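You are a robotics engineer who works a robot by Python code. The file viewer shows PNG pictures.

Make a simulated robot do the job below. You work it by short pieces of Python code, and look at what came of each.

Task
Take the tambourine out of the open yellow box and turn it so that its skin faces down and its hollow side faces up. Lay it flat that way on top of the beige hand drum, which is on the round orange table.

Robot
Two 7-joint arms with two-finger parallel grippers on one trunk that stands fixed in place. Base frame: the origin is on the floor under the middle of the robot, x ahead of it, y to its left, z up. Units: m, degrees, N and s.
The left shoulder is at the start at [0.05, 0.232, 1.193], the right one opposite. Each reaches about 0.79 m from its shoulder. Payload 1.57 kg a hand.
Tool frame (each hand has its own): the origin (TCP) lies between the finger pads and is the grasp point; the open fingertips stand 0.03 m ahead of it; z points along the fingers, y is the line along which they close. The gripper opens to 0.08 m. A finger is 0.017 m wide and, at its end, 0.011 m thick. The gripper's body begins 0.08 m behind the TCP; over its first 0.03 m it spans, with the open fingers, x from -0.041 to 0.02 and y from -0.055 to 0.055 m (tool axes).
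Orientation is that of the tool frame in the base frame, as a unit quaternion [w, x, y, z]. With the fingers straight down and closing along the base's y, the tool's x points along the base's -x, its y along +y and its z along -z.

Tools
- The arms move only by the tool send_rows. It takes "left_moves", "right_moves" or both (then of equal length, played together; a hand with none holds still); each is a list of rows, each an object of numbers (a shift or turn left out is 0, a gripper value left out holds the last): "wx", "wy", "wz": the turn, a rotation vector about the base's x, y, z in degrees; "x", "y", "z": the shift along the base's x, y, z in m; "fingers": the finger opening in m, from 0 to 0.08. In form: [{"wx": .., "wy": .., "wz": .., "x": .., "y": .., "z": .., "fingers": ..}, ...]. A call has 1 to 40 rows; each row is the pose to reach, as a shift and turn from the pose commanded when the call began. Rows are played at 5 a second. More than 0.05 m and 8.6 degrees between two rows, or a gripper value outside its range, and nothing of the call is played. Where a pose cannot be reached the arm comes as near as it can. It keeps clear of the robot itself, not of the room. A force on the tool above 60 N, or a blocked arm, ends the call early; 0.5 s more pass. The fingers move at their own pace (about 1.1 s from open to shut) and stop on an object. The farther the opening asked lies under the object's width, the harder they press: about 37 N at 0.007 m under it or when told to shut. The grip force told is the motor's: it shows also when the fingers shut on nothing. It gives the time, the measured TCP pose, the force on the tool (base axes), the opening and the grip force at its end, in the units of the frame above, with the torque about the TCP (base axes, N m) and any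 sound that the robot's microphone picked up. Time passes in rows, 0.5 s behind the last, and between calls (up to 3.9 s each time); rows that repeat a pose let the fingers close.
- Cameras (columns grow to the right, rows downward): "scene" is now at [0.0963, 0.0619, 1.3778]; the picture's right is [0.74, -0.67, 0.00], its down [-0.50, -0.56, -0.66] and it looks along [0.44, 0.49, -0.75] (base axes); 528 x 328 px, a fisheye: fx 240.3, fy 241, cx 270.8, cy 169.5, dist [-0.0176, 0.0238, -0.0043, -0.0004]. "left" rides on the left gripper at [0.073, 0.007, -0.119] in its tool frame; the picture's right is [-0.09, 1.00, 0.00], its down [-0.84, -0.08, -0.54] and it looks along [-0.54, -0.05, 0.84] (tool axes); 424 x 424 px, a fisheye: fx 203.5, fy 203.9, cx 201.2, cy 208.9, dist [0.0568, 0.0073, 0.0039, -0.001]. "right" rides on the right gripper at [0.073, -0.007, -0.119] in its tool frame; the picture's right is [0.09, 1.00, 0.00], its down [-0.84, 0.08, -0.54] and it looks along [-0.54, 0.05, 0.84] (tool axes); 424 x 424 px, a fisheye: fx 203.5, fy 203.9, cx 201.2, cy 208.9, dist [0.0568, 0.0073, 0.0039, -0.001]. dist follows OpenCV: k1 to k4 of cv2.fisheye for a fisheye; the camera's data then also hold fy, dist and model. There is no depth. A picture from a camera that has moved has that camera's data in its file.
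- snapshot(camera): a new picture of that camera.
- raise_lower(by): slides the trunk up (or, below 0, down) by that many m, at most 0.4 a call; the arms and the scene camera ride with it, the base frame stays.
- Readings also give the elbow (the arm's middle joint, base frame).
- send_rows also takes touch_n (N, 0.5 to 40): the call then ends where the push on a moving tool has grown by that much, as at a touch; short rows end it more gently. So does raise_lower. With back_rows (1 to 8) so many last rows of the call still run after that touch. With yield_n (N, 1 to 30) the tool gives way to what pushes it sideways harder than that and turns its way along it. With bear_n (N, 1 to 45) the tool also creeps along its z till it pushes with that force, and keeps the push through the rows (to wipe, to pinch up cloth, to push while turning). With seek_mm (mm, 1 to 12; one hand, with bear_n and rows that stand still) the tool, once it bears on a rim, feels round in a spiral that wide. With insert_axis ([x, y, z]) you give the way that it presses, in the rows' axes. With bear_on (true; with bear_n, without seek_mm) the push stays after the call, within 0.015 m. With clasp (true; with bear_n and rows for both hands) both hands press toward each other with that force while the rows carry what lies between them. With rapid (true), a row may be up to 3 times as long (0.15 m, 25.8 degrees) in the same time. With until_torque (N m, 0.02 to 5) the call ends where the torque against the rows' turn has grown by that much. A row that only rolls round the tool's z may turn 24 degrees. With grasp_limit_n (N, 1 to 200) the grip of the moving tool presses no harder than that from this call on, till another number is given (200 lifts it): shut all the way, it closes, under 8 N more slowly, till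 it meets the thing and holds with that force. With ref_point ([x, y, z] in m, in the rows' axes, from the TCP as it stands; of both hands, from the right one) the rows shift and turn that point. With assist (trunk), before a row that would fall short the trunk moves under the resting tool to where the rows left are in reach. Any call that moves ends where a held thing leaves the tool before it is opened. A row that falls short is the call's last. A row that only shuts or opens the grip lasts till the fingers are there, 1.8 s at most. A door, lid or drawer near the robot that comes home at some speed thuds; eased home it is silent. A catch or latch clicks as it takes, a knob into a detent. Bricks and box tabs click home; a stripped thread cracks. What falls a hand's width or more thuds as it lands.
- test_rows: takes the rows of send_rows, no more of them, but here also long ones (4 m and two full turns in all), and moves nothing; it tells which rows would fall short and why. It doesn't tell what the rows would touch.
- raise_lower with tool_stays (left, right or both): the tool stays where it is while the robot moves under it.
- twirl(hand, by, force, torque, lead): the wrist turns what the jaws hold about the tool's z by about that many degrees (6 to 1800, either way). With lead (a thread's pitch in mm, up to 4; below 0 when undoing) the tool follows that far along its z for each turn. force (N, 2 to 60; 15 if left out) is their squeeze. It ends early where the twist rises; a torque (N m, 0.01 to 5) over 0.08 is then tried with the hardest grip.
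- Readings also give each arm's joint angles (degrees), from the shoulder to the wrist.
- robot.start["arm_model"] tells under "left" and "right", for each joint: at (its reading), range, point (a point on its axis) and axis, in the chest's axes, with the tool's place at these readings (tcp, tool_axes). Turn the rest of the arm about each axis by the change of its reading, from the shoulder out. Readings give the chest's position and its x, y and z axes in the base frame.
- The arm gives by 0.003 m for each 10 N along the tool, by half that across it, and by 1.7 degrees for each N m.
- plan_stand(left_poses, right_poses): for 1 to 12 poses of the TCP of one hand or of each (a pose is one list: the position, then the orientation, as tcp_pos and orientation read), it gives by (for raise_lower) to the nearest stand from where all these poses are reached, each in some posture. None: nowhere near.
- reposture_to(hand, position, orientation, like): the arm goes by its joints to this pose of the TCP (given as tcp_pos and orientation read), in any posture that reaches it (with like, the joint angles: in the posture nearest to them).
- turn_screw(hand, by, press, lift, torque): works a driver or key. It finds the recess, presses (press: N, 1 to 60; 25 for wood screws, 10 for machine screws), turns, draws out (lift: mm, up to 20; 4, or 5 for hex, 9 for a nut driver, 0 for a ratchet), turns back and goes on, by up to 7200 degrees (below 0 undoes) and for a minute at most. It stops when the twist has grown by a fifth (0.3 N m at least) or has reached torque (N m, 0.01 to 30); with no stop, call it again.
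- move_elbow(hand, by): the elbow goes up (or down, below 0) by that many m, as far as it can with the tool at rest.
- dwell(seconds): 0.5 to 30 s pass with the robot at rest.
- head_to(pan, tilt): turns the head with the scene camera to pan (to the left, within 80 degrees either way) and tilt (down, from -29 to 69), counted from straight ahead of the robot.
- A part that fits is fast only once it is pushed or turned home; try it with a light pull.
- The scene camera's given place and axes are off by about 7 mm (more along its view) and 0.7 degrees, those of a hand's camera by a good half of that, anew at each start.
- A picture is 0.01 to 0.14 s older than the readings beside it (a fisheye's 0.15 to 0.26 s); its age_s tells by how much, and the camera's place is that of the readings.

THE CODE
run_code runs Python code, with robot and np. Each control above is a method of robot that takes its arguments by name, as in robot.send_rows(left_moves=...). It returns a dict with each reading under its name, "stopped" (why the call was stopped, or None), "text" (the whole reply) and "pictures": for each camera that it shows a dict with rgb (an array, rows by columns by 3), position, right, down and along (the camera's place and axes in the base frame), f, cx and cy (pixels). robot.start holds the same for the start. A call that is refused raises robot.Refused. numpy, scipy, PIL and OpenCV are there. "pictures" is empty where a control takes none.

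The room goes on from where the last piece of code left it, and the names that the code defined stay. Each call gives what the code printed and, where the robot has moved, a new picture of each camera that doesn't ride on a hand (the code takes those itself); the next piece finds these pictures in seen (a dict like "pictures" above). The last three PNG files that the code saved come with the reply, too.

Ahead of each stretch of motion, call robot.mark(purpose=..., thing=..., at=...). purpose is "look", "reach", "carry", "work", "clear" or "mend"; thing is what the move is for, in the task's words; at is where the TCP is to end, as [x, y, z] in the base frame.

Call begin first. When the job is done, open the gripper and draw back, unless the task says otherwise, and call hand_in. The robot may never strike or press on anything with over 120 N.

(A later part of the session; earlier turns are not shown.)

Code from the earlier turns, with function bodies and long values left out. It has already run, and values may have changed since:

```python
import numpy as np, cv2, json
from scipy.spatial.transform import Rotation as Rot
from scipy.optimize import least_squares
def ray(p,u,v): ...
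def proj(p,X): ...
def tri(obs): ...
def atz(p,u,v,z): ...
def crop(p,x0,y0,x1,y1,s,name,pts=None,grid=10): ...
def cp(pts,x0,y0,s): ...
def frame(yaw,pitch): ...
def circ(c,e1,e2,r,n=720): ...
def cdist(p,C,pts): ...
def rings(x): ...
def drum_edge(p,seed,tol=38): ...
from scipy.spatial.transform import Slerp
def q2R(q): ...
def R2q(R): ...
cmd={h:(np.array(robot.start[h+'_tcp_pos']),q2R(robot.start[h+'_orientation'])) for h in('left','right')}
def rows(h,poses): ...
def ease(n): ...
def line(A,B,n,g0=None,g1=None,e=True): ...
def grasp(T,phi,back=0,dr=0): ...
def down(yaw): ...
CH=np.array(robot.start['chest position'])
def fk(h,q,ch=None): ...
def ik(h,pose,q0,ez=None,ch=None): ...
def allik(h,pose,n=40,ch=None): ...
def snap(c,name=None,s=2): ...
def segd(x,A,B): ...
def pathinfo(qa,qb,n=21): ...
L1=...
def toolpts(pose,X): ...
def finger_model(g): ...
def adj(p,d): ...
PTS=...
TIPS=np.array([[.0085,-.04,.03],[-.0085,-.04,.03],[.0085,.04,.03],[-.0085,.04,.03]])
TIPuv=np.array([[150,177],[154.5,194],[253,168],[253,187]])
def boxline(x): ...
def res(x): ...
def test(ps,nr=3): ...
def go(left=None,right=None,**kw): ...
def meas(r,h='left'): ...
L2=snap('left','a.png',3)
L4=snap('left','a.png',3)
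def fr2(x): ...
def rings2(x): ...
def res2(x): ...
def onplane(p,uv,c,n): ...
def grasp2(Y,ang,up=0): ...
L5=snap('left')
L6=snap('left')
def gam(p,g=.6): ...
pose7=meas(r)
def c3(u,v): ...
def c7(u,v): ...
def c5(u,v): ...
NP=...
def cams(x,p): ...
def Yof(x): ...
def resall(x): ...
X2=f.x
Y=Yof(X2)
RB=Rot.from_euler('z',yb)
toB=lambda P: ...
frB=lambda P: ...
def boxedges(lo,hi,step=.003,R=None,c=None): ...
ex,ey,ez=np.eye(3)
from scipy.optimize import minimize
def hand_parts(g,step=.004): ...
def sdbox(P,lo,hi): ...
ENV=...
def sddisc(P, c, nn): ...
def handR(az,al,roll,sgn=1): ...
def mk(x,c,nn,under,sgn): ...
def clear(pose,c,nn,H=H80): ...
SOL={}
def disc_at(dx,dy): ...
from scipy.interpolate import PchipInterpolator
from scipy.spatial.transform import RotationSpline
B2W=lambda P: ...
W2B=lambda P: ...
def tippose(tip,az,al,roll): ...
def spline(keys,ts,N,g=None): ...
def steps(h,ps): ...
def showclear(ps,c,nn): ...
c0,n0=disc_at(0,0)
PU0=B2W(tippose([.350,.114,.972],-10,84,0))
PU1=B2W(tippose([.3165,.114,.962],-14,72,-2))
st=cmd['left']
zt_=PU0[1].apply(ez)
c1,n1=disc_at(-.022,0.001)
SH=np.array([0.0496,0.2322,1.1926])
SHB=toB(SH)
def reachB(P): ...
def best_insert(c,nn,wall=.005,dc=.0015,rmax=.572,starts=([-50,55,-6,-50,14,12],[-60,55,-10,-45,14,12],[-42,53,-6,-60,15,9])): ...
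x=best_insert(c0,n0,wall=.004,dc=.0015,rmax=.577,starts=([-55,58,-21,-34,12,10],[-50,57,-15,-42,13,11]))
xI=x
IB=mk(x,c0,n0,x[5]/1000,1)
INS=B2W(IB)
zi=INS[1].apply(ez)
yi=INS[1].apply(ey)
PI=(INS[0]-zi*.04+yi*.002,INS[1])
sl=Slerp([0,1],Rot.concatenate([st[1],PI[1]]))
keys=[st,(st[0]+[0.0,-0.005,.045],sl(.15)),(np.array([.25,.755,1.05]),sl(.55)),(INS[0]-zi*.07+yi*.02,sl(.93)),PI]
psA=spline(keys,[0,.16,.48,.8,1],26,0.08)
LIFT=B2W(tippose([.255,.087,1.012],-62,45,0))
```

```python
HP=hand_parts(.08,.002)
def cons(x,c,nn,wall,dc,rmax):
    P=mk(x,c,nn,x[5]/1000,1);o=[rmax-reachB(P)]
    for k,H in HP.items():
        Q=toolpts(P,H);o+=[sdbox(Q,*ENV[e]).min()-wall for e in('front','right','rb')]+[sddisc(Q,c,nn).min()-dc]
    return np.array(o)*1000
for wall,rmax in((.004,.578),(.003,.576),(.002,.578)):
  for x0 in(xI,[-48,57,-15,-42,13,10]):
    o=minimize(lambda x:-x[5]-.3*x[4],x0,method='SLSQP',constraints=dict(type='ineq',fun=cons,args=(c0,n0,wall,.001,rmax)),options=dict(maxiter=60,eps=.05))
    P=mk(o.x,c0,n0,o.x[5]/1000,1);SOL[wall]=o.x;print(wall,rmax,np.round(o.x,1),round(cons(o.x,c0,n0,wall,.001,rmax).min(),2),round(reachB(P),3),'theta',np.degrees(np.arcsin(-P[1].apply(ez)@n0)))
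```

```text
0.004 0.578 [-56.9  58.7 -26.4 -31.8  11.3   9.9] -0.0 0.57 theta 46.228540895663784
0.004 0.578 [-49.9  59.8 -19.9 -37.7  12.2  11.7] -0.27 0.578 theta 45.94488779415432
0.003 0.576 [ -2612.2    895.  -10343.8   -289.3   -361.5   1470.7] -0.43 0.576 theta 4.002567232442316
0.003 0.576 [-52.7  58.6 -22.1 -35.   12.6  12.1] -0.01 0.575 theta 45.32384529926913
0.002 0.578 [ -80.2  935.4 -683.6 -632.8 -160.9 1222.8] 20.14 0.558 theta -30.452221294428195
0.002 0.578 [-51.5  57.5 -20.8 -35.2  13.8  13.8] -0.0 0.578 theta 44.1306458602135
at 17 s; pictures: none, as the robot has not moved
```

```python
xI=np.array([-52.7,58.9,-22,-35,12.3,11.5]);IB=mk(xI,c0,n0,xI[5]/1000,1);INS=B2W(IB)
print({k:round(v_*1000,1) for k,v_ in clear(IB,c0,n0).items()})
zi=INS[1].apply(ez);yi=INS[1].apply(ey)
PI=(INS[0]-zi*.04+yi*.003,INS[1])
sl=Slerp([0,1],Rot.concatenate([st[1],PI[1]]))
keys=[st,(st[0]+[-0.003,0.0,.048],sl(.13)),(np.array([.25,.775,1.062]),sl(.55)),(INS[0]-zi*.072+yi*.025,sl(.93)),PI]
psA=spline(keys,[0,.16,.48,.8,1],28,0.08);psA[0]=psA[0][:2]+(0.035,);psA[1]=psA[1][:2]+(0.035,)
print(steps('left',psA));showclear(psA,c0,n0)
t=robot.test_rows(left_moves=rows('left',psA+[INS,LIFT,(LIFT[0]+[0,-.03,.16],LIFT[1])]))['text'];print(t);assert t.startswith('every')
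robot.mark(purpose='mend',thing='tambourine',at=[float(v_) for v_ in INS[0]])
r=go(psA);pose8=meas(r);print(pose8[0]-PI[0],(pose8[1]*PI[1].inv()).as_rotvec(degrees=True))
def overlay(p,name,Yd=None,s=3,box=(0,0,424,424),g=.8):
    pc=cams(X2,p);rr=rings2(Y if Yd is None else Yd)
    crop(gam(p,g),*box,s,name,pts=[(proj(pc,rr[k][::4]),(0,0,255)) for k in('fi','fo','bo')]+[(proj(pc,frB(boxedges([.002,0.001,.895],[.383,.248,1.03],.004))),(255,0,0)),(proj(pc,frB(boxedges(*ENV['rb'],.004))),(0,255,0))],grid=20)
L8=snap('left');overlay(L8,'a.png')
```

```text
{'front': np.float64(3.6), 'right': np.float64(3.1), 'back': np.float64(125.7), 'left': np.float64(242.6), 'floor': np.float64(30.3), 'rb': np.float64(8.5), 'lb': np.float64(173.0), 'disc': np.float64(0.9)}
(np.float64(0.0148), np.float64(8.24))
front [60, 59, 60, 63, 67, 65, 61, 57, 53, 50, 49, 47, 46, 45, 40, 35, 30, 25, 21, 17, 16, 16, 15, 13, 11, 10, 9, 10]
right [165, 166, 167, 168, 169, 170, 168, 163, 157, 150, 143, 138, 135, 129, 114, 97, 81, 66, 53, 42, 34, 29, 25, 20, 15, 11, 9, 8]
disc [-3, 4, 15, 27, 38, 46, 50, 52, 54, 55, 55, 53, 49, 44, 39, 33, 27, 24, 25, 26, 26, 26, 23, 21, 19, 17, 15, 14]
every row is in reach
time_s: 22.8
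left_tcp_pos: [0.3276, 0.7516, 1.0123]
left_orientation: [-0.054, -0.54, 0.799, 0.26]
left_ft_force: [0.0, 0.2, 0.4]
left_wrist_torque: [0.0, -0.01, 0.0]
left_finger_gap: 0.0799
left_grip_force: 0.1
left_joint angles: [-65.9, 128.1, -7.5, 30.3, 136.2, -76.0, 28.1]
left_elbow: [0.2223, 0.468, 1.2486]
right_tcp_pos: [0.3421, 0.0595, 1.1438]
right_orientation: [-0.001, 0.0, 1.0, 0.001]
right_ft_force: [0.5, -0.4, -0.3]
right_wrist_torque: [0.01, 0.0, 0.02]
right_finger_gap: 0.0799
right_grip_force: 0.0
right_joint angles: [108.9, 1.1, -79.2, 88.4, -71.0, 101.0, -89.1]
right_elbow: [0.3294, -0.2165, 1.2904]
left joints allow a turn about the tool's z of: [200.0, -140.0]
trunk travel left (down, up): [-0.361, 0.082]
chest position: [0.0003, -0.0003, 1.1931]
chest axes: [[1.0, 0.0, 0.0], [0.0, 1.0, 0.0], [0.0, 0.0, 1.0]]
head pan, tilt: [47.7, 48.6]
[-0.002  -0.0006 -0.0004] [-0.0962 -0.3365 -0.2653]
at 23 s; pictures: scene, a.png
```

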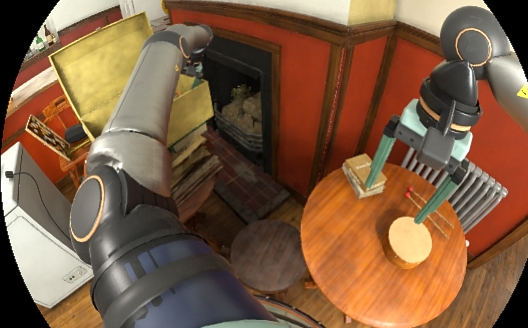

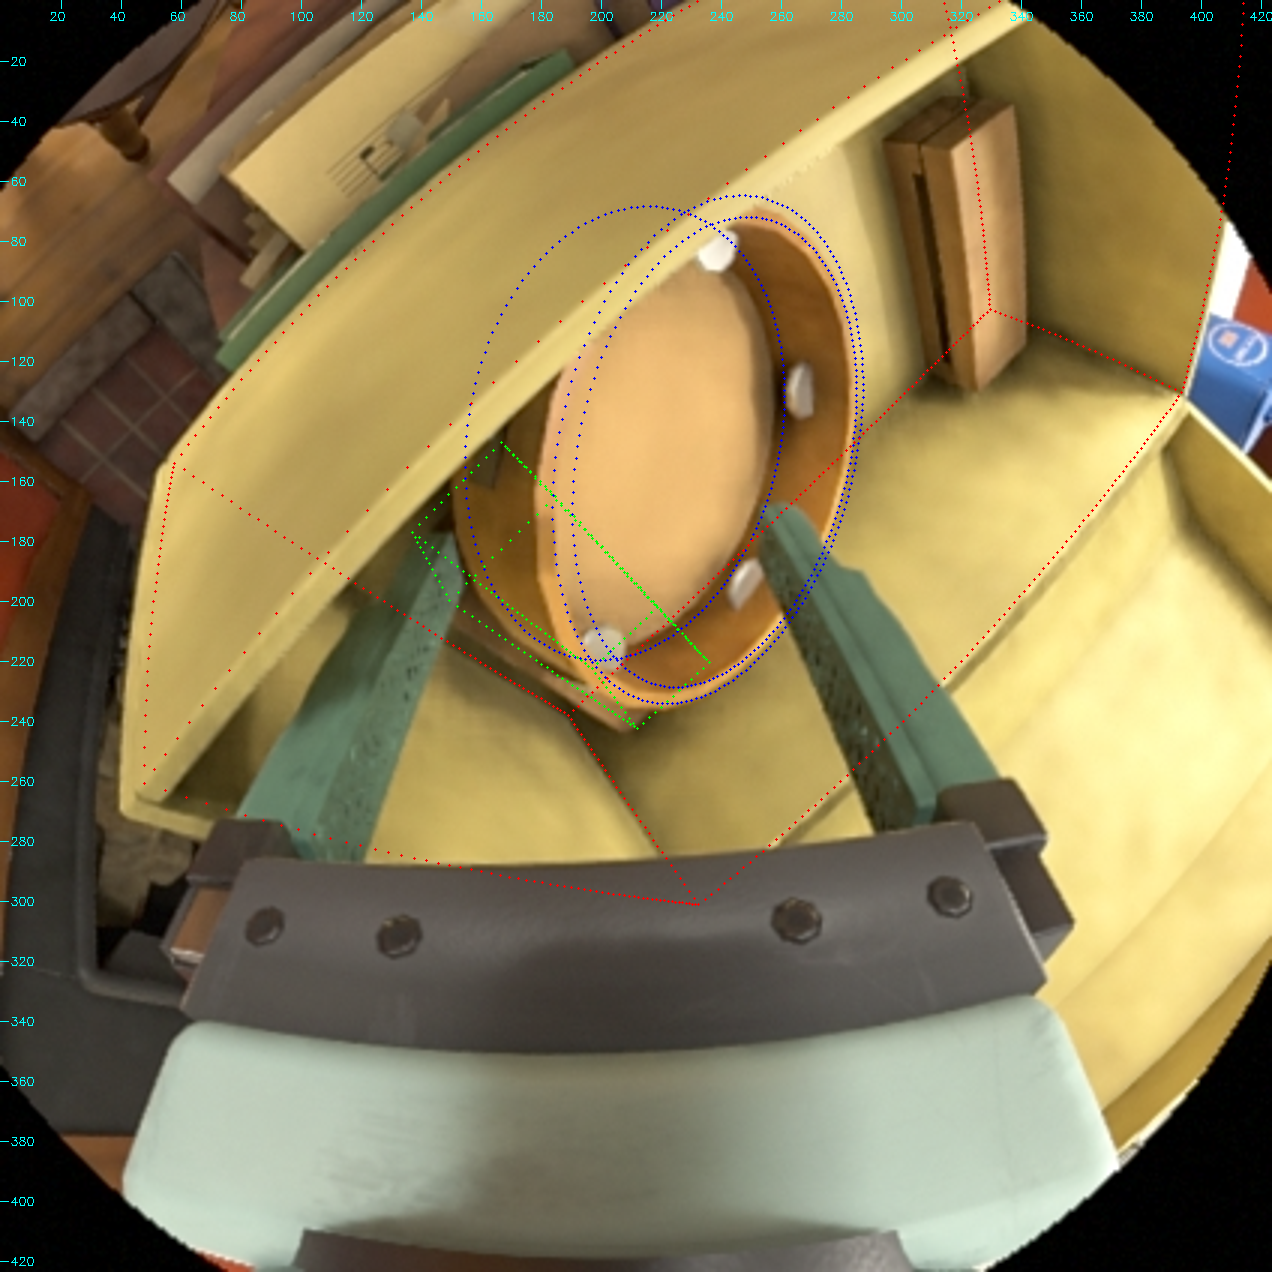

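```python
crop(gam(L8),120,55,300,255,6,'a.png')
crop(gam(L8),20,130,170,300,7,'b.png')
```

```text
at 23 s; pictures: a.png, b.png
```

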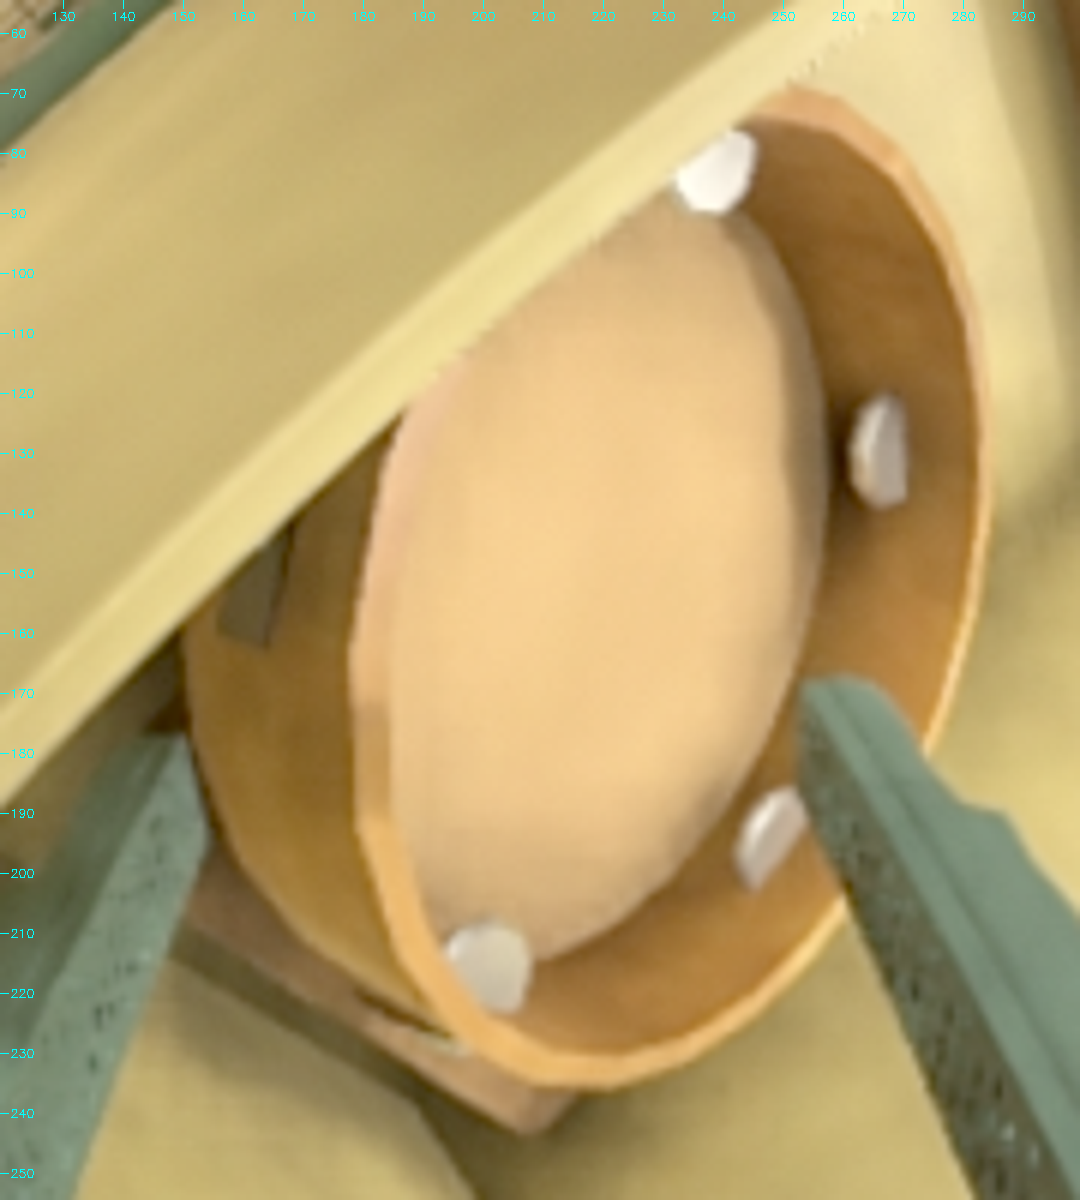

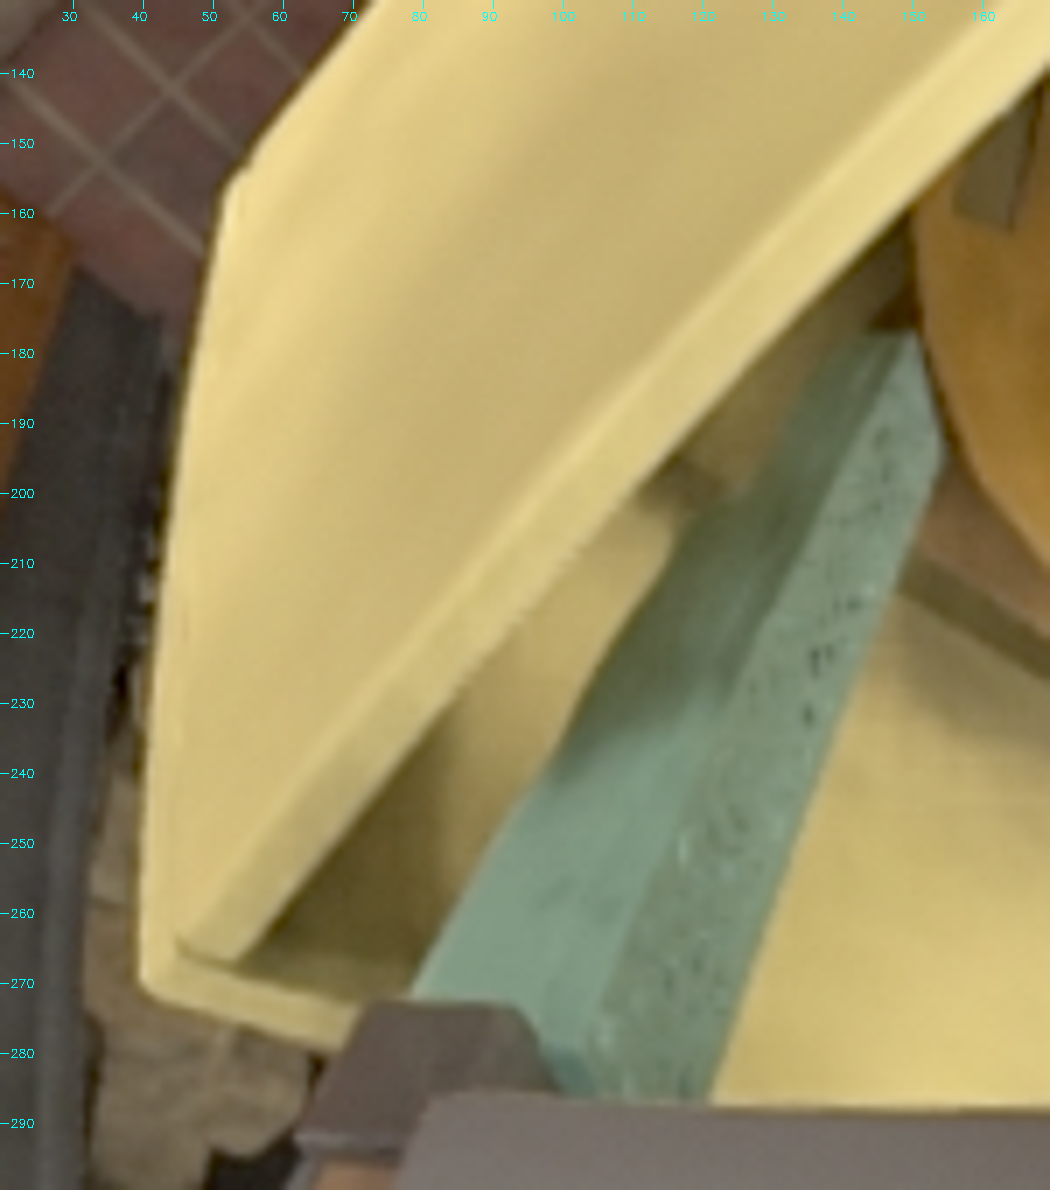

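```python
def cdist(p,C,pts):
    q=proj(p,C);A=q[:-1];d=q[1:]-A;w=pts[:,None]-A[None]
    t=np.clip((w*d).sum(2)/np.maximum((d*d).sum(1),1e-12),0,1);r=d[None]*t[...,None]-w;nn=np.linalg.norm(r,axis=2);i=nn.argmin(1);j=np.arange(len(pts))
    return nn[j,i]*np.sign(d[i,0]*r[j,i,1]-d[i,1]*r[j,i,0])
c6=lambda u,v:(120+u/6-.5,55+v/6-.5)
E8=[(L8,'fo',cp([(395,435),(368,530),(349,665),(357,820),(388,940),(445,1035),(522,1086),(620,1091),(720,1050),(815,960),(965,650),(990,530),(995,420),(982,310),(950,210),(900,140),(840,97),(790,87)],120,55,6)),
    (L8,'fi',cp([(435,430),(405,530),(388,665),(392,815),(422,930),(472,1010),(540,1052),(625,1058),(720,1022),(810,940),(955,640),(978,530),(980,420),(965,315),(935,235),(890,170),(830,130),(775,118)],120,55,6)),
    (L8,'bo',cp([(184,660),(195,760),(235,865),(305,940)],120,55,6)),
    (L8,'bi',cp([(770,255),(810,335),(828,440),(826,560),(795,690),(735,810),(650,900),(570,950)],120,55,6))]
NP['rb_top_br'].append((L8,*c6(530,1137)));NP['lb_top_fl'].append((L8,*c3(1015,105)));NP['lb_top_fr'].append((L8,*c3(952,151)))
NP['FR_top']=NP['FR_top']+[(L8,46,267)]
NP.pop('FL_top');NP.pop('BR_top')
PTS[0].append((L8,52,157))
WALLIN=np.vstack([cp([(5,800),(180,630),(405,410),(680,175)],120,55,6),cp([(242,958),(440,722),(675,450)],20,130,7)])
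noisy=[L1,L2,L4,L5,L6,L8]
def cams(x,p):
    if p['rgb'].shape[1]==528: return adj(p,x[8:14])
    d=x[14:20].copy()
    if len(x)>30:
        for i,q in enumerate(noisy):
            if q is p: d=d+x[30+6*i:36+6*i]
    return adj(p,d)
def resall2(x):
    r=rings2(Yof(x));r['bo']=r['fo']-fr2(Yof(x))[0]*x[7];p8=cams(x,L8)
    return np.concatenate([resall(x)]+[cdist(p8,r[k][::2],pts)/.7 for p,k,pts in E8]+[cdist(p8,boxline(x)+[0,x[29],0],WALLIN)/.7,[(x[29]-.002)/.0005],x[30:]/np.tile([.0006]*3+[.002]*3,6)])
import time;t0=time.time()
f=least_squares(resall2,np.r_[X2,.002,np.zeros(36)],x_scale=.01,loss='soft_l1',max_nfev=10);X3=f.x;Y3=Yof(X3);print(time.time()-t0)
print('ring',X3[:8],'\nS',X3[8:14],'\nL',X3[14:20],'\nbox',X3[20:23],'\nY',Y3,np.std(f.fun),'\n',X3[30:].reshape(6,6))
n=fr2(Y3)[0];c0b=toB(Y3[:3]-n*X3[7]);n0b=RB.inv().apply(n);print('disc',c0b,n0b,'old',c0,n0,'tip above plane',(toolpts(pose7,[0,.023,.03])[0]-Y3[:3])@n)
for k,ob in NP.items():
    P,e=tri([(cams(X3,p),a_,b_) for p,a_,b_ in ob]);print(k,toB(P),e)
print('wall inner',toB((boxline(X3)+[0,X3[29],0])[[60,90]]))
print('tips',proj(cams(X3,L8),toolpts(pose8,TIPS))-TIPuv)
```

```text
8.549598455429077
ring [0.2972 0.6984 0.9826 0.163  0.0083 0.0903 0.0065 0.042 ] 
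S [ 0.007   0.0019 -0.0028 -0.0006  0.0016  0.0166] 
L [ 0.0007  0.0028  0.0018 -0.007  -0.0041  0.0003] 
box [0.6817 1.0298 0.153 ] 
Y [ 0.2586  0.7974  0.9643 -0.3092 -0.045   0.0903  0.0065  0.0397] 0.7846381908723775 
 [[-0.0003 -0.0003  0.      0.0017 -0.0004  0.0005]
 [-0.0001  0.0006  0.0002 -0.0025 -0.0003 -0.    ]
 [ 0.0001  0.0015 -0.0008 -0.0006  0.      0.0017]
 [ 0.      0.0001  0.0016 -0.0009 -0.0006 -0.0029]
 [-0.0002 -0.0009  0.0002  0.0018 -0.0007  0.0005]
 [ 0.0001 -0.0015 -0.0001 -0.0001 -0.     -0.0019]]
disc [0.2601 0.1208 0.9242] [-0.2983  0.0039  0.9545] old [0.258  0.121  0.9239] [-0.314   0.      0.9494] tip above plane -0.0011635080413895738
rb_top_bl [0.3057 0.2404 0.9367] [0.0001, 0.0006, 0.0005]
rb_top_br [0.3588 0.2394 0.9369] [0.0003, 0.0006, 0.0005, 0.0009]
FR_top [0.3853 0.0009 1.0311] [0.0015, 0.0001, 0.0004, 0.0005, 0.0013, 0.0008]
FL_floor [-0.0007  0.0065  0.8997] [0.0019, 0.0007, 0.0016]
lb_top_fl [0.0243 0.0931 0.9371] [0.0007, 0.0006, 0.0007, 0.0004]
lb_top_fr [0.0775 0.0924 0.9362] [0.0009, 0.0006, 0.0004, 0.0004]
wall inner [[0.2297 0.0057 1.0298]
 [0.3691 0.0051 1.0298]]
tips [[ 0.7633 -1.7291]
 [ 0.4617 -0.3718]
 [-2.3737 -1.3359]
 [-2.8135 -1.1627]]
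at 23 s; pictures: none, as the robot has not moved
```

```python
X2=X3[:29].copy();Y=Y3;c0,n0=c0b,n0b;RD,TD=0.090,0.042
ENV['front']=([-.02,-.02,.7],[.40,.0052,1.0305]);ENV['right']=([.383,-.02,.7],[.41,.27,1.0305]);ENV['rb']=([.306,.093,.89],[.359,.24,.938])
o=minimize(lambda x:-x[5]-.3*x[4],xI,method='SLSQP',bounds=[(-65,-40),(50,70),(-30,0),(-55,-25),(3,25),(3,25)],constraints=dict(type='ineq',fun=cons,args=(c0,n0,.0025,.0008,.575)),options=dict(maxiter=60,eps=.05))
xI=o.x;IB=mk(xI,c0,n0,xI[5]/1000,1);INS=B2W(IB);print(xI,reachB(IB),{k:round(v_*1000,1) for k,v_ in clear(IB,c0,n0).items()})
K1=B2W(mk([xI[0],xI[1]+5,xI[2],xI[3],-1],c0,n0,-.007,1));K2=B2W(mk([xI[0],xI[1]+3,xI[2],xI[3],6.5],c0,n0,.001,1))
psB=spline([cmd['left'],K1,K2,INS],[0,.5,.75,1],9,0.08);showclear(psB,c0,n0)
print(robot.test_rows(left_moves=rows('left',psB+[LIFT,(LIFT[0]+[0,-.03,.16],LIFT[1])]))['text'])
q=np.array(r['left_joint angles']);print(ik('left',INS,q))
```

```text
[-56.9257  57.5693 -22.35   -30.6782  12.8447  13.0136] 0.574889866055282 {'front': np.float64(2.9), 'right': np.float64(2.5), 'back': np.float64(117.3), 'left': np.float64(250.2), 'floor': np.float64(29.7), 'rb': np.float64(4.9), 'lb': np.float64(180.7), 'disc': np.float64(0.5)}
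front [9, 10, 10, 11, 10, 7, 4, 3, 3]
right [9, 7, 5, 4, 1, 1, 1, 2, 2]
rb [38, 34, 29, 23, 18, 12, 8, 6, 5]
disc [11, 11, 9, 7, 5, 3, 1, 0, 0]
left hand would fall short: row 2, 3, 4, 5, 6, 7, 8, 9 (row 2: joint 1 at its end (1 is at the shoulder); short by 0.004 m and 1.0 degrees; another posture of the arm reaches the last pose; with assist the robot looks for a place from which the rows are in reach)
(array([-66.    , 123.4163,   0.0306,  35.9007, 124.0216, -69.3766,  30.4466]), np.float64(0.9567620569657939), array([0.2059, 0.478 , 1.2402]))
at 23 s; pictures: scene
```

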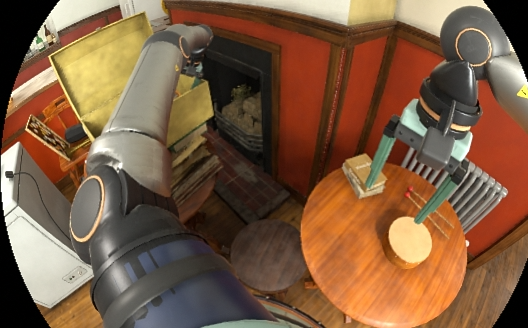

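```python
for dz in(-.06,-.08): print(dz,ik('left',INS,q,None,CH+[0,0,dz]))
assert ik('left',INS,q,None,CH+[0,0,-.08])[1]<.01
robot.mark(purpose='mend',thing='tambourine',at=[float(v_) for v_ in pose8[0]])
r=robot.raise_lower(by=-0.08,tool_stays='left');print(r['text']);pose9=meas(r);print(pose9[0]-cmd['left'][0],pose9[0]-pose8[0],(pose9[1]*cmd['left'][1].inv()).as_rotvec(degrees=True))
L9=snap('left');overlay(L9,'a.png')
```

```text
-0.06 (array([-65.7017, 127.2736,  -7.7906,  25.4597, 135.1639, -76.8828,  21.3483]), np.float64(2.9208287986711103e-05), array([0.2183, 0.4682, 1.187 ]))
-0.08 (array([-63.7758, 127.673 ,  -8.4195,  23.9712, 134.7603, -79.2083,  19.8151]), np.float64(3.659779579331725e-05), array([0.2177, 0.4671, 1.1733]))
time_s: 24.6
left_tcp_pos: [0.328, 0.7513, 1.0122]
left_orientation: [-0.055, -0.54, 0.799, 0.26]
left_ft_force: [-0.6, -0.3, 0.4]
left_wrist_torque: [0.0, 0.0, -0.02]
left_finger_gap: 0.0799
left_grip_force: 0.1
left_joint angles: [-59.4, 129.7, -8.6, 23.2, 134.1, -85.9, 21.9]
left_elbow: [0.219, 0.4591, 1.1917]
right_tcp_pos: [0.3419, 0.0605, 1.0628]
right_orientation: [-0.001, 0.0, 1.0, 0.001]
right_ft_force: [-0.9, -1.1, 0.0]
right_wrist_torque: [-0.04, 0.0, 0.02]
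right_finger_gap: 0.0799
right_grip_force: 0.1
right_joint angles: [108.8, 1.1, -79.1, 88.5, -71.2, 101.1, -89.1]
right_elbow: [0.327, -0.2171, 1.213]
trunk travel left (down, up): [-0.281, 0.162]
chest position: [-0.0002, 0.0014, 1.1142]
chest axes: [[1.0, 0.0, 0.0001], [0.0, 1.0, 0.0], [-0.0001, 0.0, 1.0]]
head pan, tilt: [47.7, 48.6]
[-0.0016 -0.0009 -0.0005] [ 0.0004 -0.0003 -0.0001] [-0.1581 -0.2452 -0.2352]
at 25 s; pictures: scene, a.png
```

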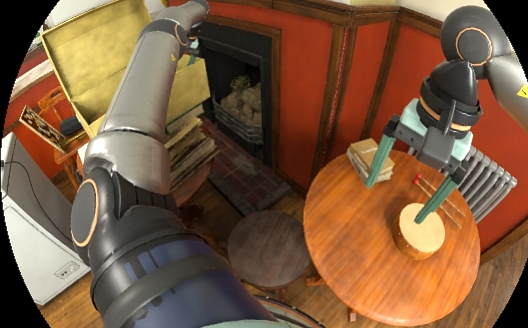

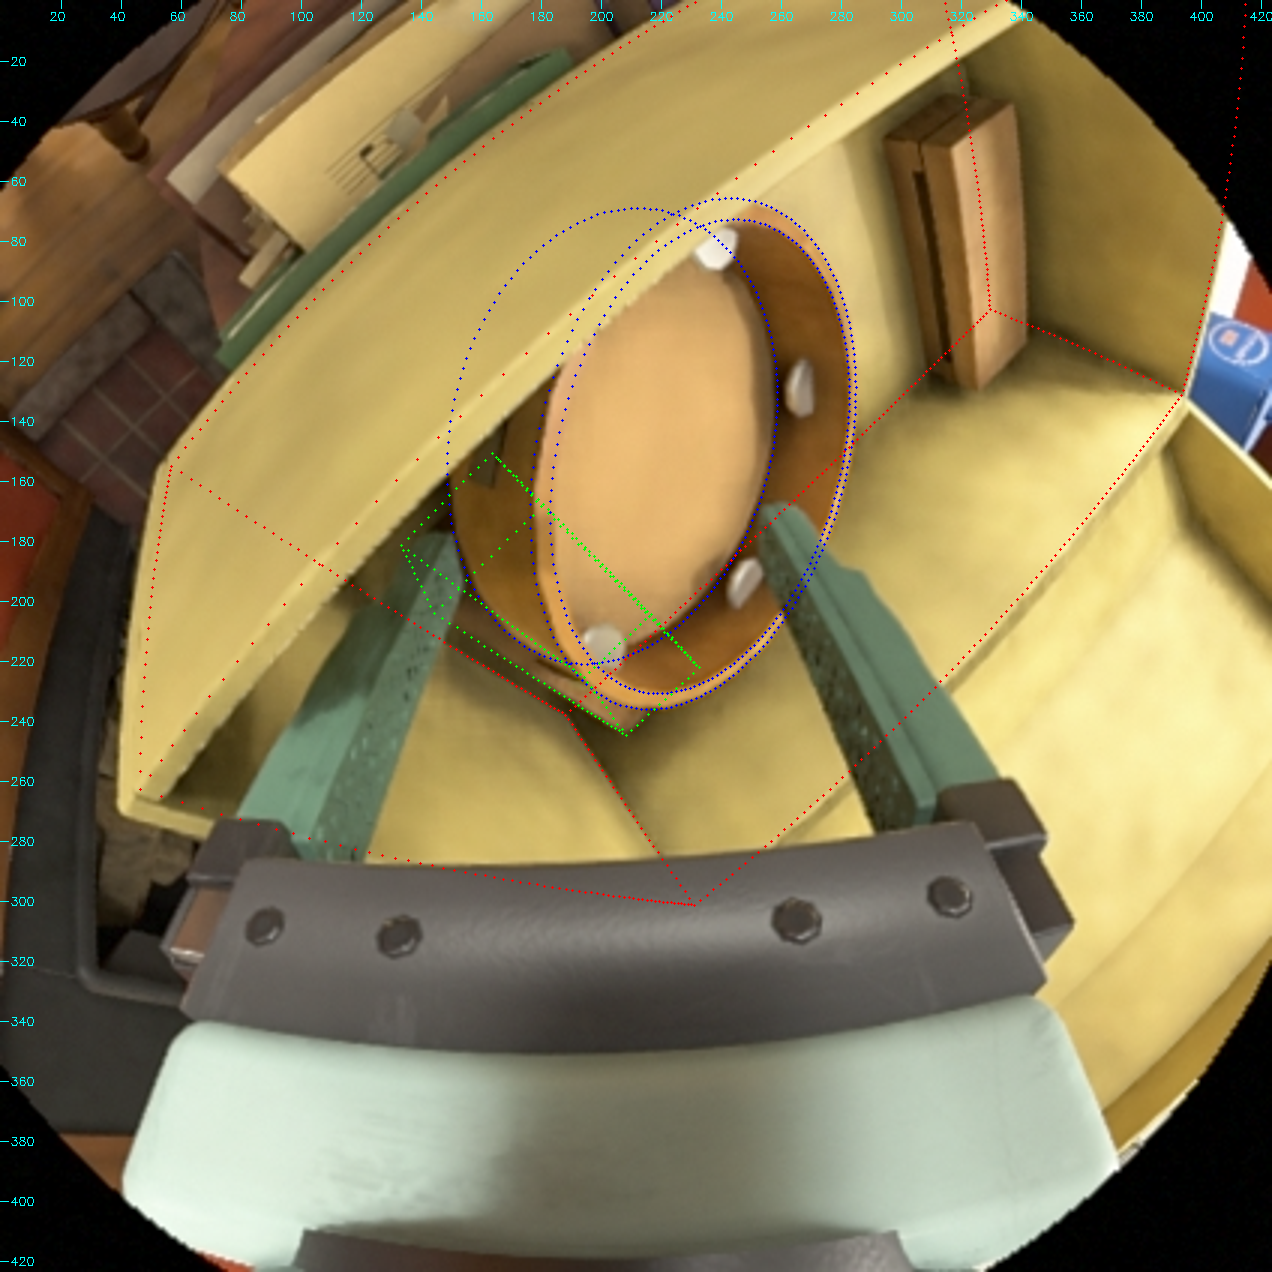

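```python
cmd['left']=((pose8[0]+pose9[0])/2+[0.0005,0.0002,0],pose9[1])
xI=np.array([-55.5,58.2,-22,-33.5,12.6,12]);IB=mk(xI,c0,n0,xI[5]/1000,1);INS=B2W(IB)
K1=B2W(mk([xI[0],xI[1]+5,xI[2],xI[3]-3,-1],c0,n0,-.007,1));K2=B2W(mk([xI[0],xI[1]+3,xI[2],xI[3]-2,6.5],c0,n0,.0005,1))
psB=spline([cmd['left'],K1,K2,INS],[0,.5,.75,1],10,0.08);showclear(psB,c0,n0)
t=robot.test_rows(left_moves=rows('left',psB+[LIFT]))['text'];print(t);assert t.startswith('every')
robot.mark(purpose='mend',thing='tambourine',at=[float(v_) for v_ in INS[0]])
r=go(psB,touch_n=2.5);pose10=meas(r);print(INS[1].inv().apply(pose10[0]-INS[0]),(pose10[1]*INS[1].inv()).as_rotvec(degrees=True))
print({k:round(v_*1000,1) for k,v_ in clear(W2B(pose10),c0,n0).items()})
L10=snap('left');overlay(L10,'a.png')
```

```text
front [8, 7, 6, 4, 4, 4, 2, 1, 1, 1]
right [11, 10, 10, 8, 6, 5, 3, 3, 3, 3]
rb [39, 37, 34, 30, 26, 22, 17, 12, 10, 9]
disc [11, 10, 10, 9, 7, 5, 3, 2, 1, 0]
every row is in reach
time_s: 27.0
left_tcp_pos: [0.3216, 0.7672, 0.9775]
left_orientation: [-0.054, -0.523, 0.807, 0.269]
left_ft_force: [0.6, -0.5, 0.2]
left_wrist_torque: [0.01, -0.02, 0.0]
left_finger_gap: 0.0799
left_grip_force: 0.0
left_joint angles: [-65.1, 127.3, -6.1, 22.2, 134.2, -81.3, 20.4]
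left_elbow: [0.2208, 0.4681, 1.1702]
right_tcp_pos: [0.342, 0.0605, 1.0624]
right_orientation: [-0.001, 0.0, 1.0, 0.001]
right_ft_force: [-0.5, -0.1, 0.8]
right_wrist_torque: [0.0, 0.0, -0.01]
right_finger_gap: 0.0799
right_grip_force: 0.0
right_joint angles: [108.8, 1.1, -79.1, 88.5, -71.2, 101.1, -89.0]
right_elbow: [0.327, -0.2171, 1.213]
left joints allow a turn about the tool's z of: [190.0, -150.0]
trunk travel left (down, up): [-0.281, 0.162]
chest position: [-0.0001, 0.0014, 1.1142]
chest axes: [[1.0, 0.0, 0.0], [0.0, 1.0, 0.0], [0.0, 0.0, 1.0]]
head pan, tilt: [47.7, 48.6]
[ 0.0003 -0.0004 -0.0011] [-0.1136  0.1867  0.4287]
{'front': np.float64(0.6), 'right': np.float64(2.0), 'back': np.float64(123.0), 'left': np.float64(248.4), 'floor': np.float64(30.3), 'rb': np.float64(9.4), 'lb': np.float64(178.9), 'disc': np.float64(0.6)}
at 27 s; pictures: scene, a.png
```

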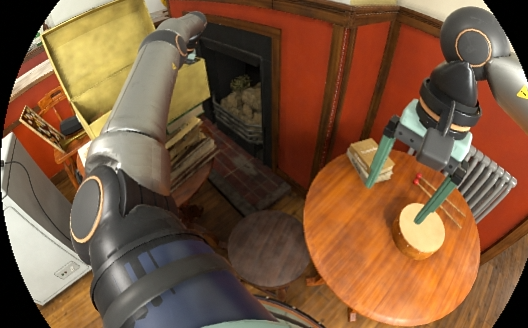

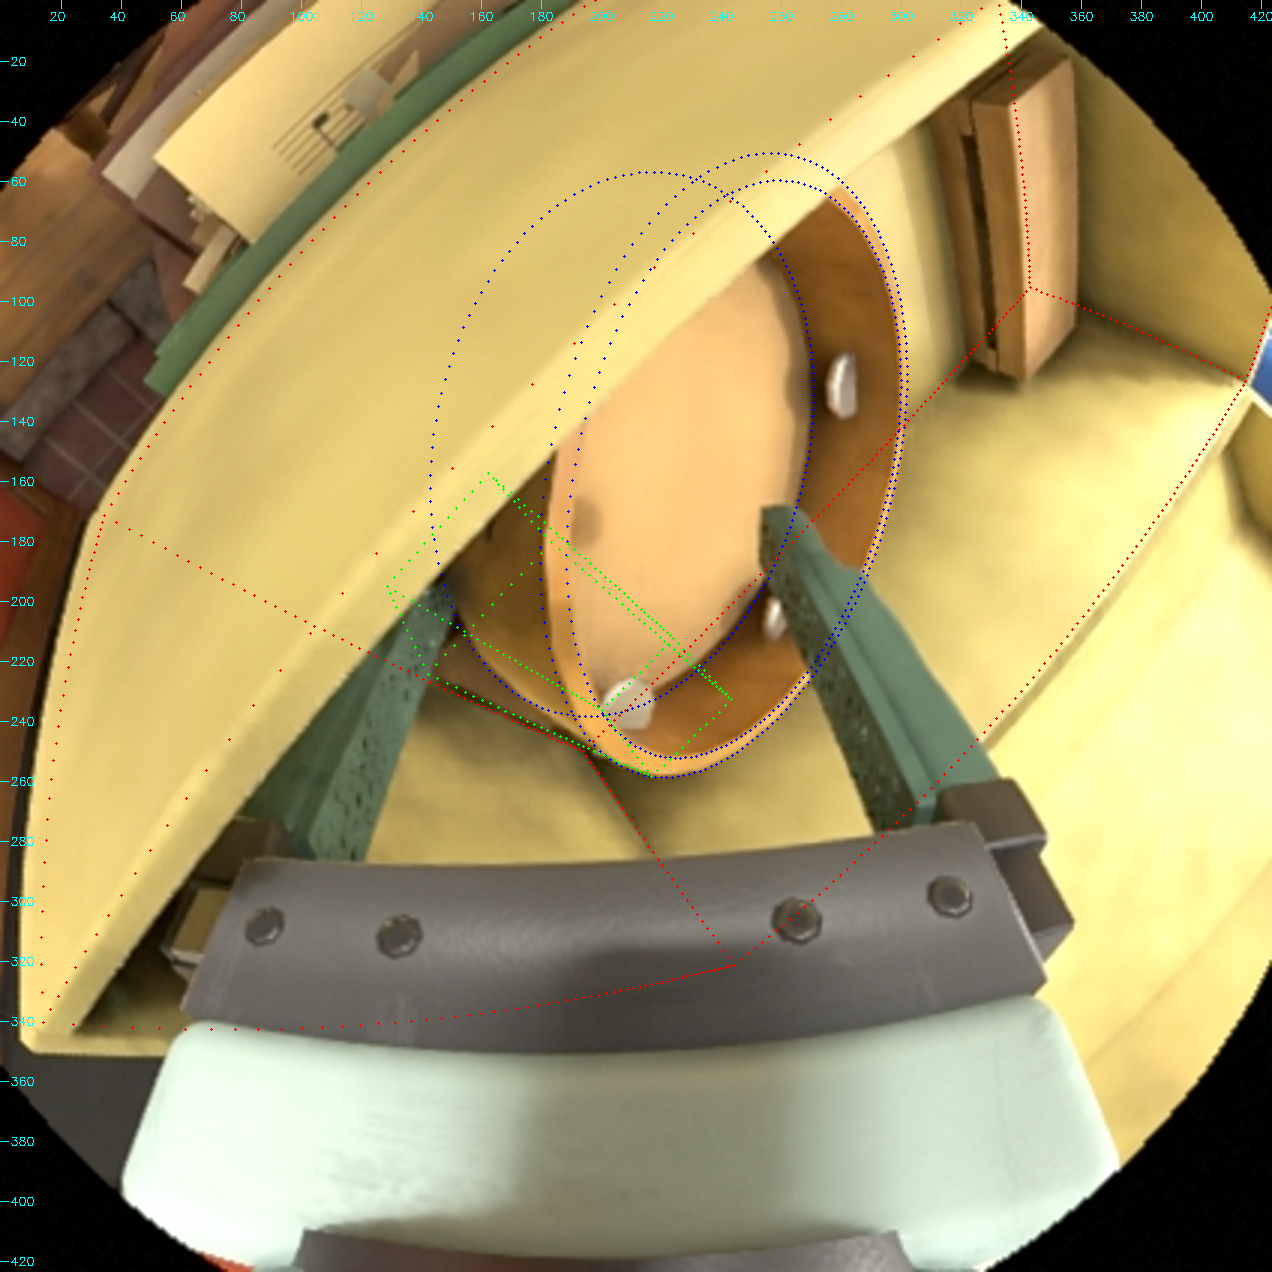

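```python
CH=np.array([-0.0002,0.0014,1.1142]);SHB=toB(CH+[.05,.2321,0])
def conpose(pt,az,al,roll,g=.08,d=.017): R=handR(az,al,roll);return B2W((np.array(pt)-R.apply([0,-g/2,.03-d]),R))
cp0=toB(toolpts(INS,[0,-.04,.013])[0]);print(cp0)
KA=conpose(cp0+[-.008,.005,.008],-55.5,56,-21);KB=conpose([.310,.081,.980],-56,50,-16)
psC=spline([INS,KA,KB],[0,.3,1],8,0.08);showclear(psC,c0,n0)
t=robot.test_rows(left_moves=rows('left',psC))['text'];print(t);assert t.startswith('every')
robot.mark(purpose='mend',thing='tambourine',at=[float(v_) for v_ in KB[0]])
r=go(psC);pose11=meas(r)
L11=snap('left');overlay(L11,'a.png')
```

```text
[0.331  0.0703 0.9462]
front [1, 3, 6, 9, 11, 13, 15, 15]
right [4, 7, 11, 15, 19, 23, 25, 26]
rb [8, 6, 5, 7, 11, 18, 22, 23]
disc [-1, -4, -8, -14, -19, -21, -21, -19]
every row is in reach
time_s: 28.9
left_tcp_pos: [0.306, 0.7758, 1.0154]
left_orientation: [-0.08, -0.467, 0.816, 0.331]
left_ft_force: [-0.6, -0.6, -0.1]
left_wrist_torque: [-0.05, -0.03, 0.0]
left_finger_gap: 0.0799
left_grip_force: 0.0
left_joint angles: [-55.4, 129.3, -13.2, 31.2, 125.4, -79.9, 18.3]
left_elbow: [0.2114, 0.4639, 1.202]
right_tcp_pos: [0.342, 0.0605, 1.0623]
right_orientation: [-0.001, 0.0, 1.0, 0.001]
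right_ft_force: [-0.1, 0.6, 0.1]
right_wrist_torque: [-0.03, 0.02, 0.0]
right_finger_gap: 0.0799
right_grip_force: 0.0
right_joint angles: [108.8, 1.1, -79.1, 88.5, -71.2, 101.1, -89.0]
right_elbow: [0.327, -0.2171, 1.213]
left joints allow a turn about the tool's z of: [190.0, -160.0]
trunk travel left (down, up): [-0.281, 0.162]
chest position: [-0.0001, 0.0014, 1.1142]
chest axes: [[1.0, 0.0, 0.0], [0.0, 1.0, 0.0], [0.0, 0.0, 1.0]]
head pan, tilt: [47.7, 48.6]
at 29 s; pictures: scene, a.png
```

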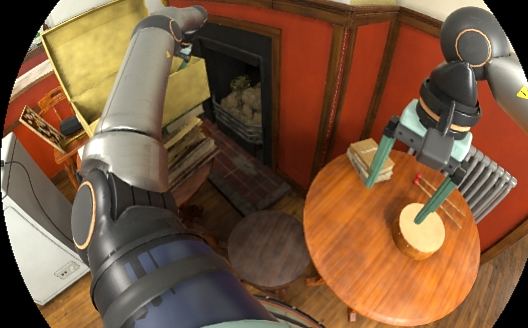

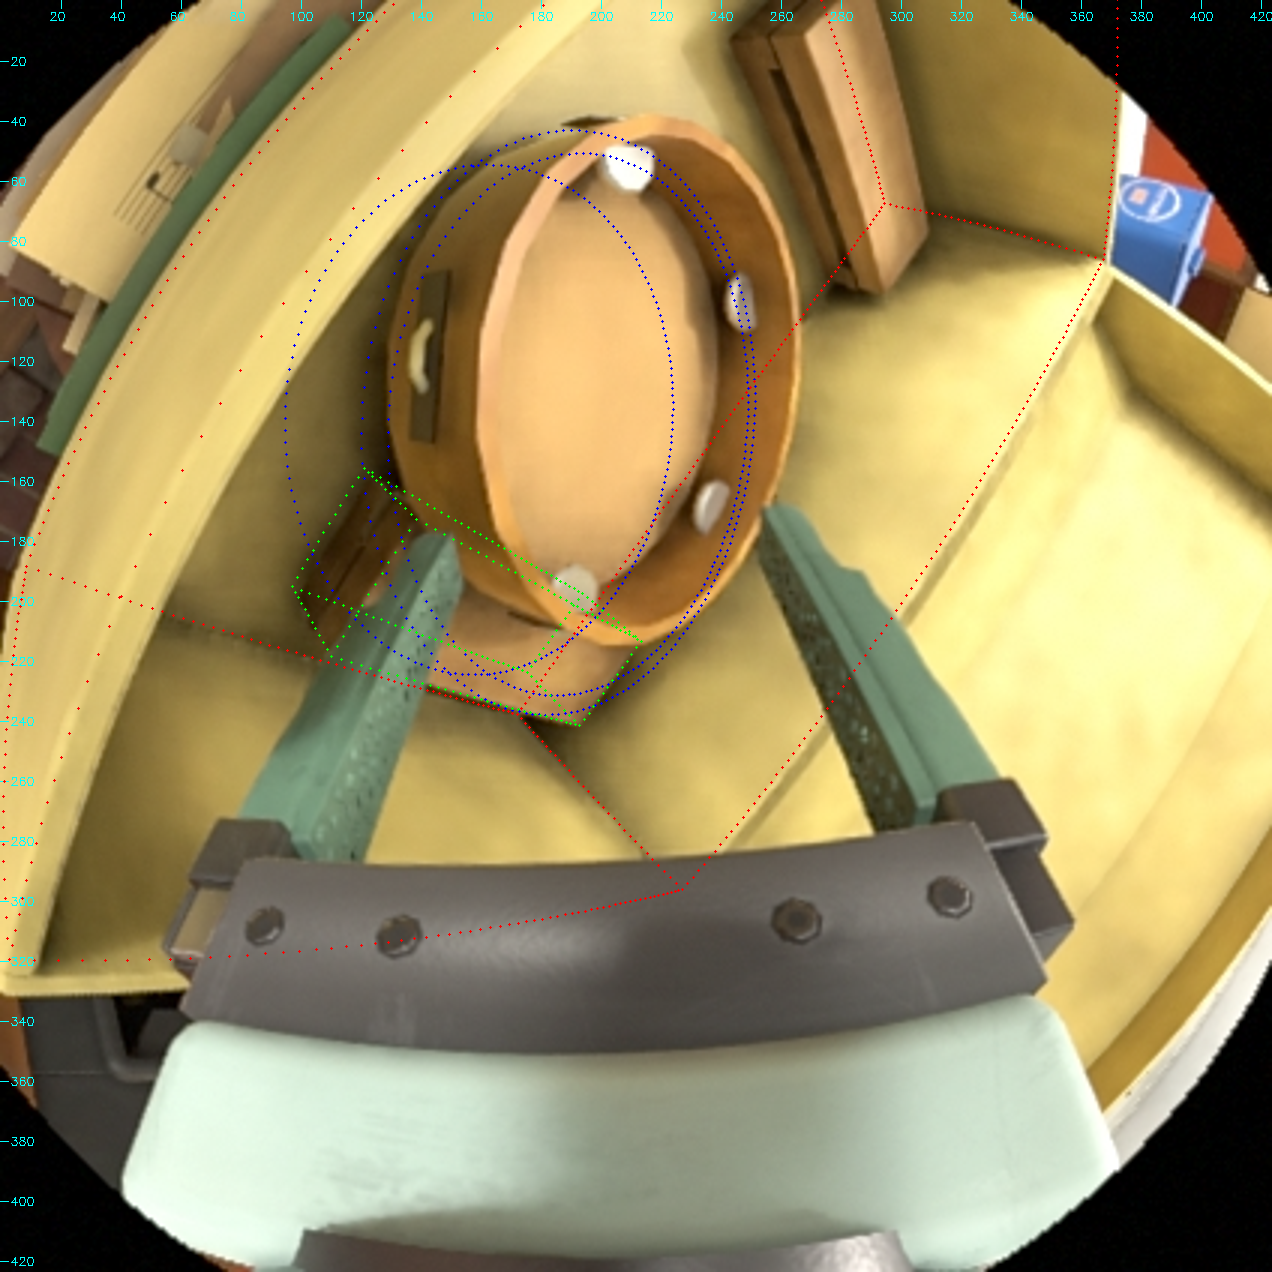

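```python
crop(gam(L11),110,30,280,230,6,'a.png')
```

```text
at 29 s; pictures: a.png
```

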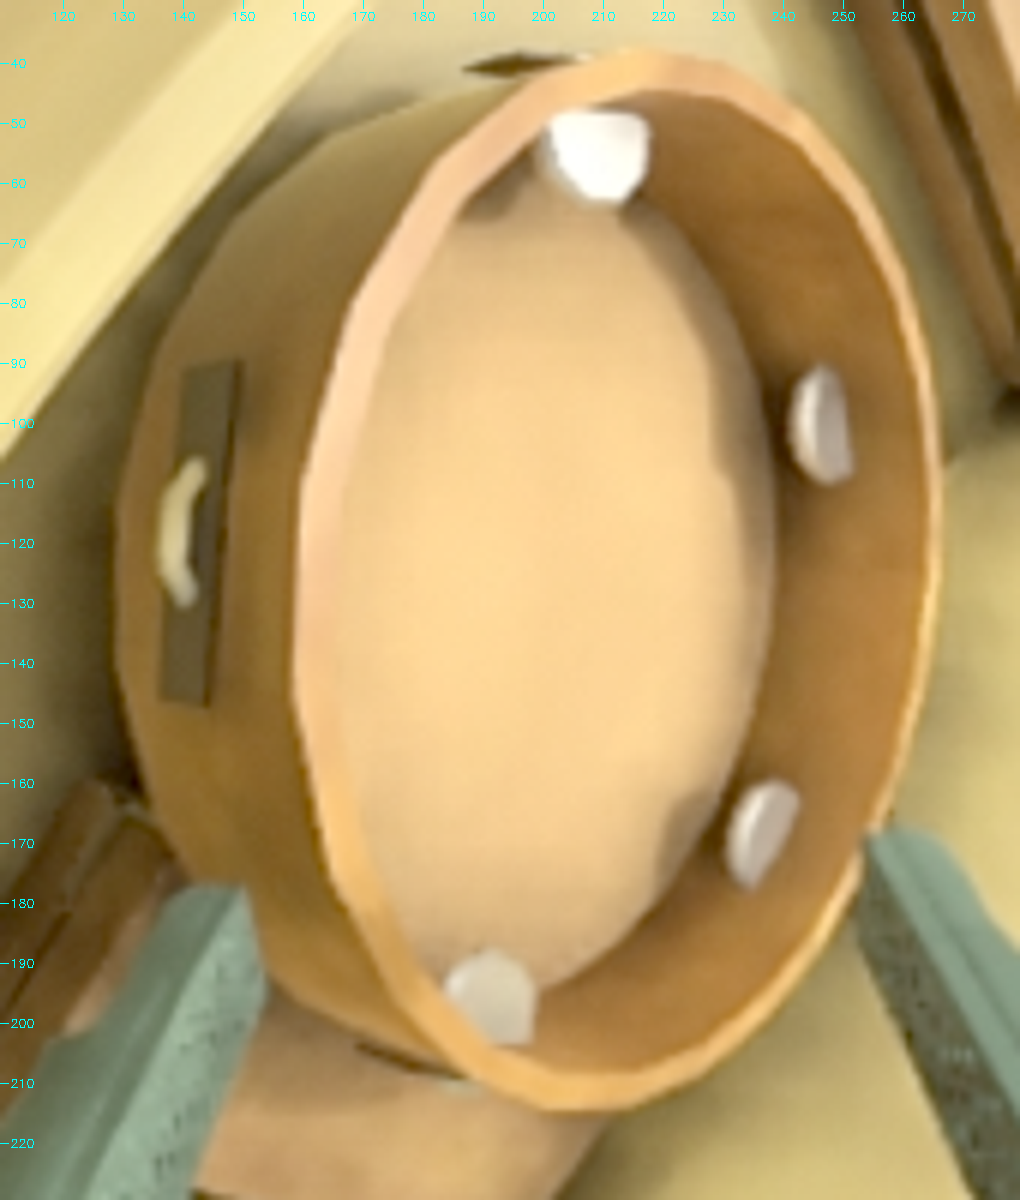

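```python
def fitdisc(obs,x0):
    def mkY(x): return np.r_[x,X3[5],X3[6],X3[28]]
    f=least_squares(lambda x:(lambda r:np.concatenate([cdist(cams(X2,p),r[k],pts) for p,k,pts in obs]))(rings2(mkY(x))),x0[:5],x_scale=.01,loss='soft_l1')
    Yn=mkY(f.x);n=fr2(Yn)[0];cb=toB(Yn[:3]-n*TD);nb=RB.inv().apply(n)
    print('rms',np.std(f.fun),'bottom centre B',cb,'n B',nb,'tilt',np.degrees(np.arccos(n[2])),'lowest z',cb[2]-RD*np.hypot(*n[:2]))
    return Yn,cb,nb
E11=[(L11,'fo',cp([(655,48),(590,56),(515,92),(432,168),(352,305),(302,480),(293,685),(325,865),(390,995),(470,1078),(545,1108),(625,1110),(700,1085),(775,1022),(850,910),(900,770),(940,580),(938,410),(905,275),(868,190),(805,110),(735,65)],110,30,6)),
 (L11,'fi',cp([(660,90),(470,195),(392,310),(347,470),(335,680),(365,860),(420,970),(490,1045),(555,1072),(625,1073),(700,1050),(770,992),(840,880),(888,755),(926,560),(920,400),(888,280),(850,205),(790,135),(730,98)],110,30,6)),
 (L11,'bo',cp([(330,140),(232,218),(155,350),(117,510),(115,660),(150,820),(290,998),(350,1035)],110,30,6)),
 (L11,'bi',cp([(665,220),(725,310),(765,410),(779,520),(772,620),(745,740),(680,880),(620,945),(560,985)],110,30,6))]
Y11,c1,n1=fitdisc(E11,Y)
print({k:round(v_*1000,1) for k,v_ in clear(W2B(pose11),c1,n1).items()},toB(toolpts(pose11,[0,-.04,.03])))
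print('high corner x',c1[0]+RD*n1[2])
for nm,uv in(('fl top',(110+190/6,30+860/6)),('br top',c3(580,722))):print(nm,toB(atz(cams(X2,L11),*uv,.937)))
```

```text
rms 0.5090442521129495 bottom centre B [0.2304 0.1376 0.92  ] n B [-0.2418  0.0073  0.9703] tilt 14.001488457013748 lowest z 0.8982335884256712
{'front': np.float64(15.8), 'right': np.float64(24.5), 'back': np.float64(108.8), 'left': np.float64(237.5), 'floor': np.float64(64.5), 'rb': np.float64(24.3), 'lb': np.float64(183.9), 'disc': np.float64(5.6)} [[0.306  0.09   0.9678]]
high corner x 0.31771501604791275
fl top [0.3053 0.0971 0.937 ]
br top [0.3575 0.2396 0.937 ]
at 29 s; pictures: none, as the robot has not moved
```

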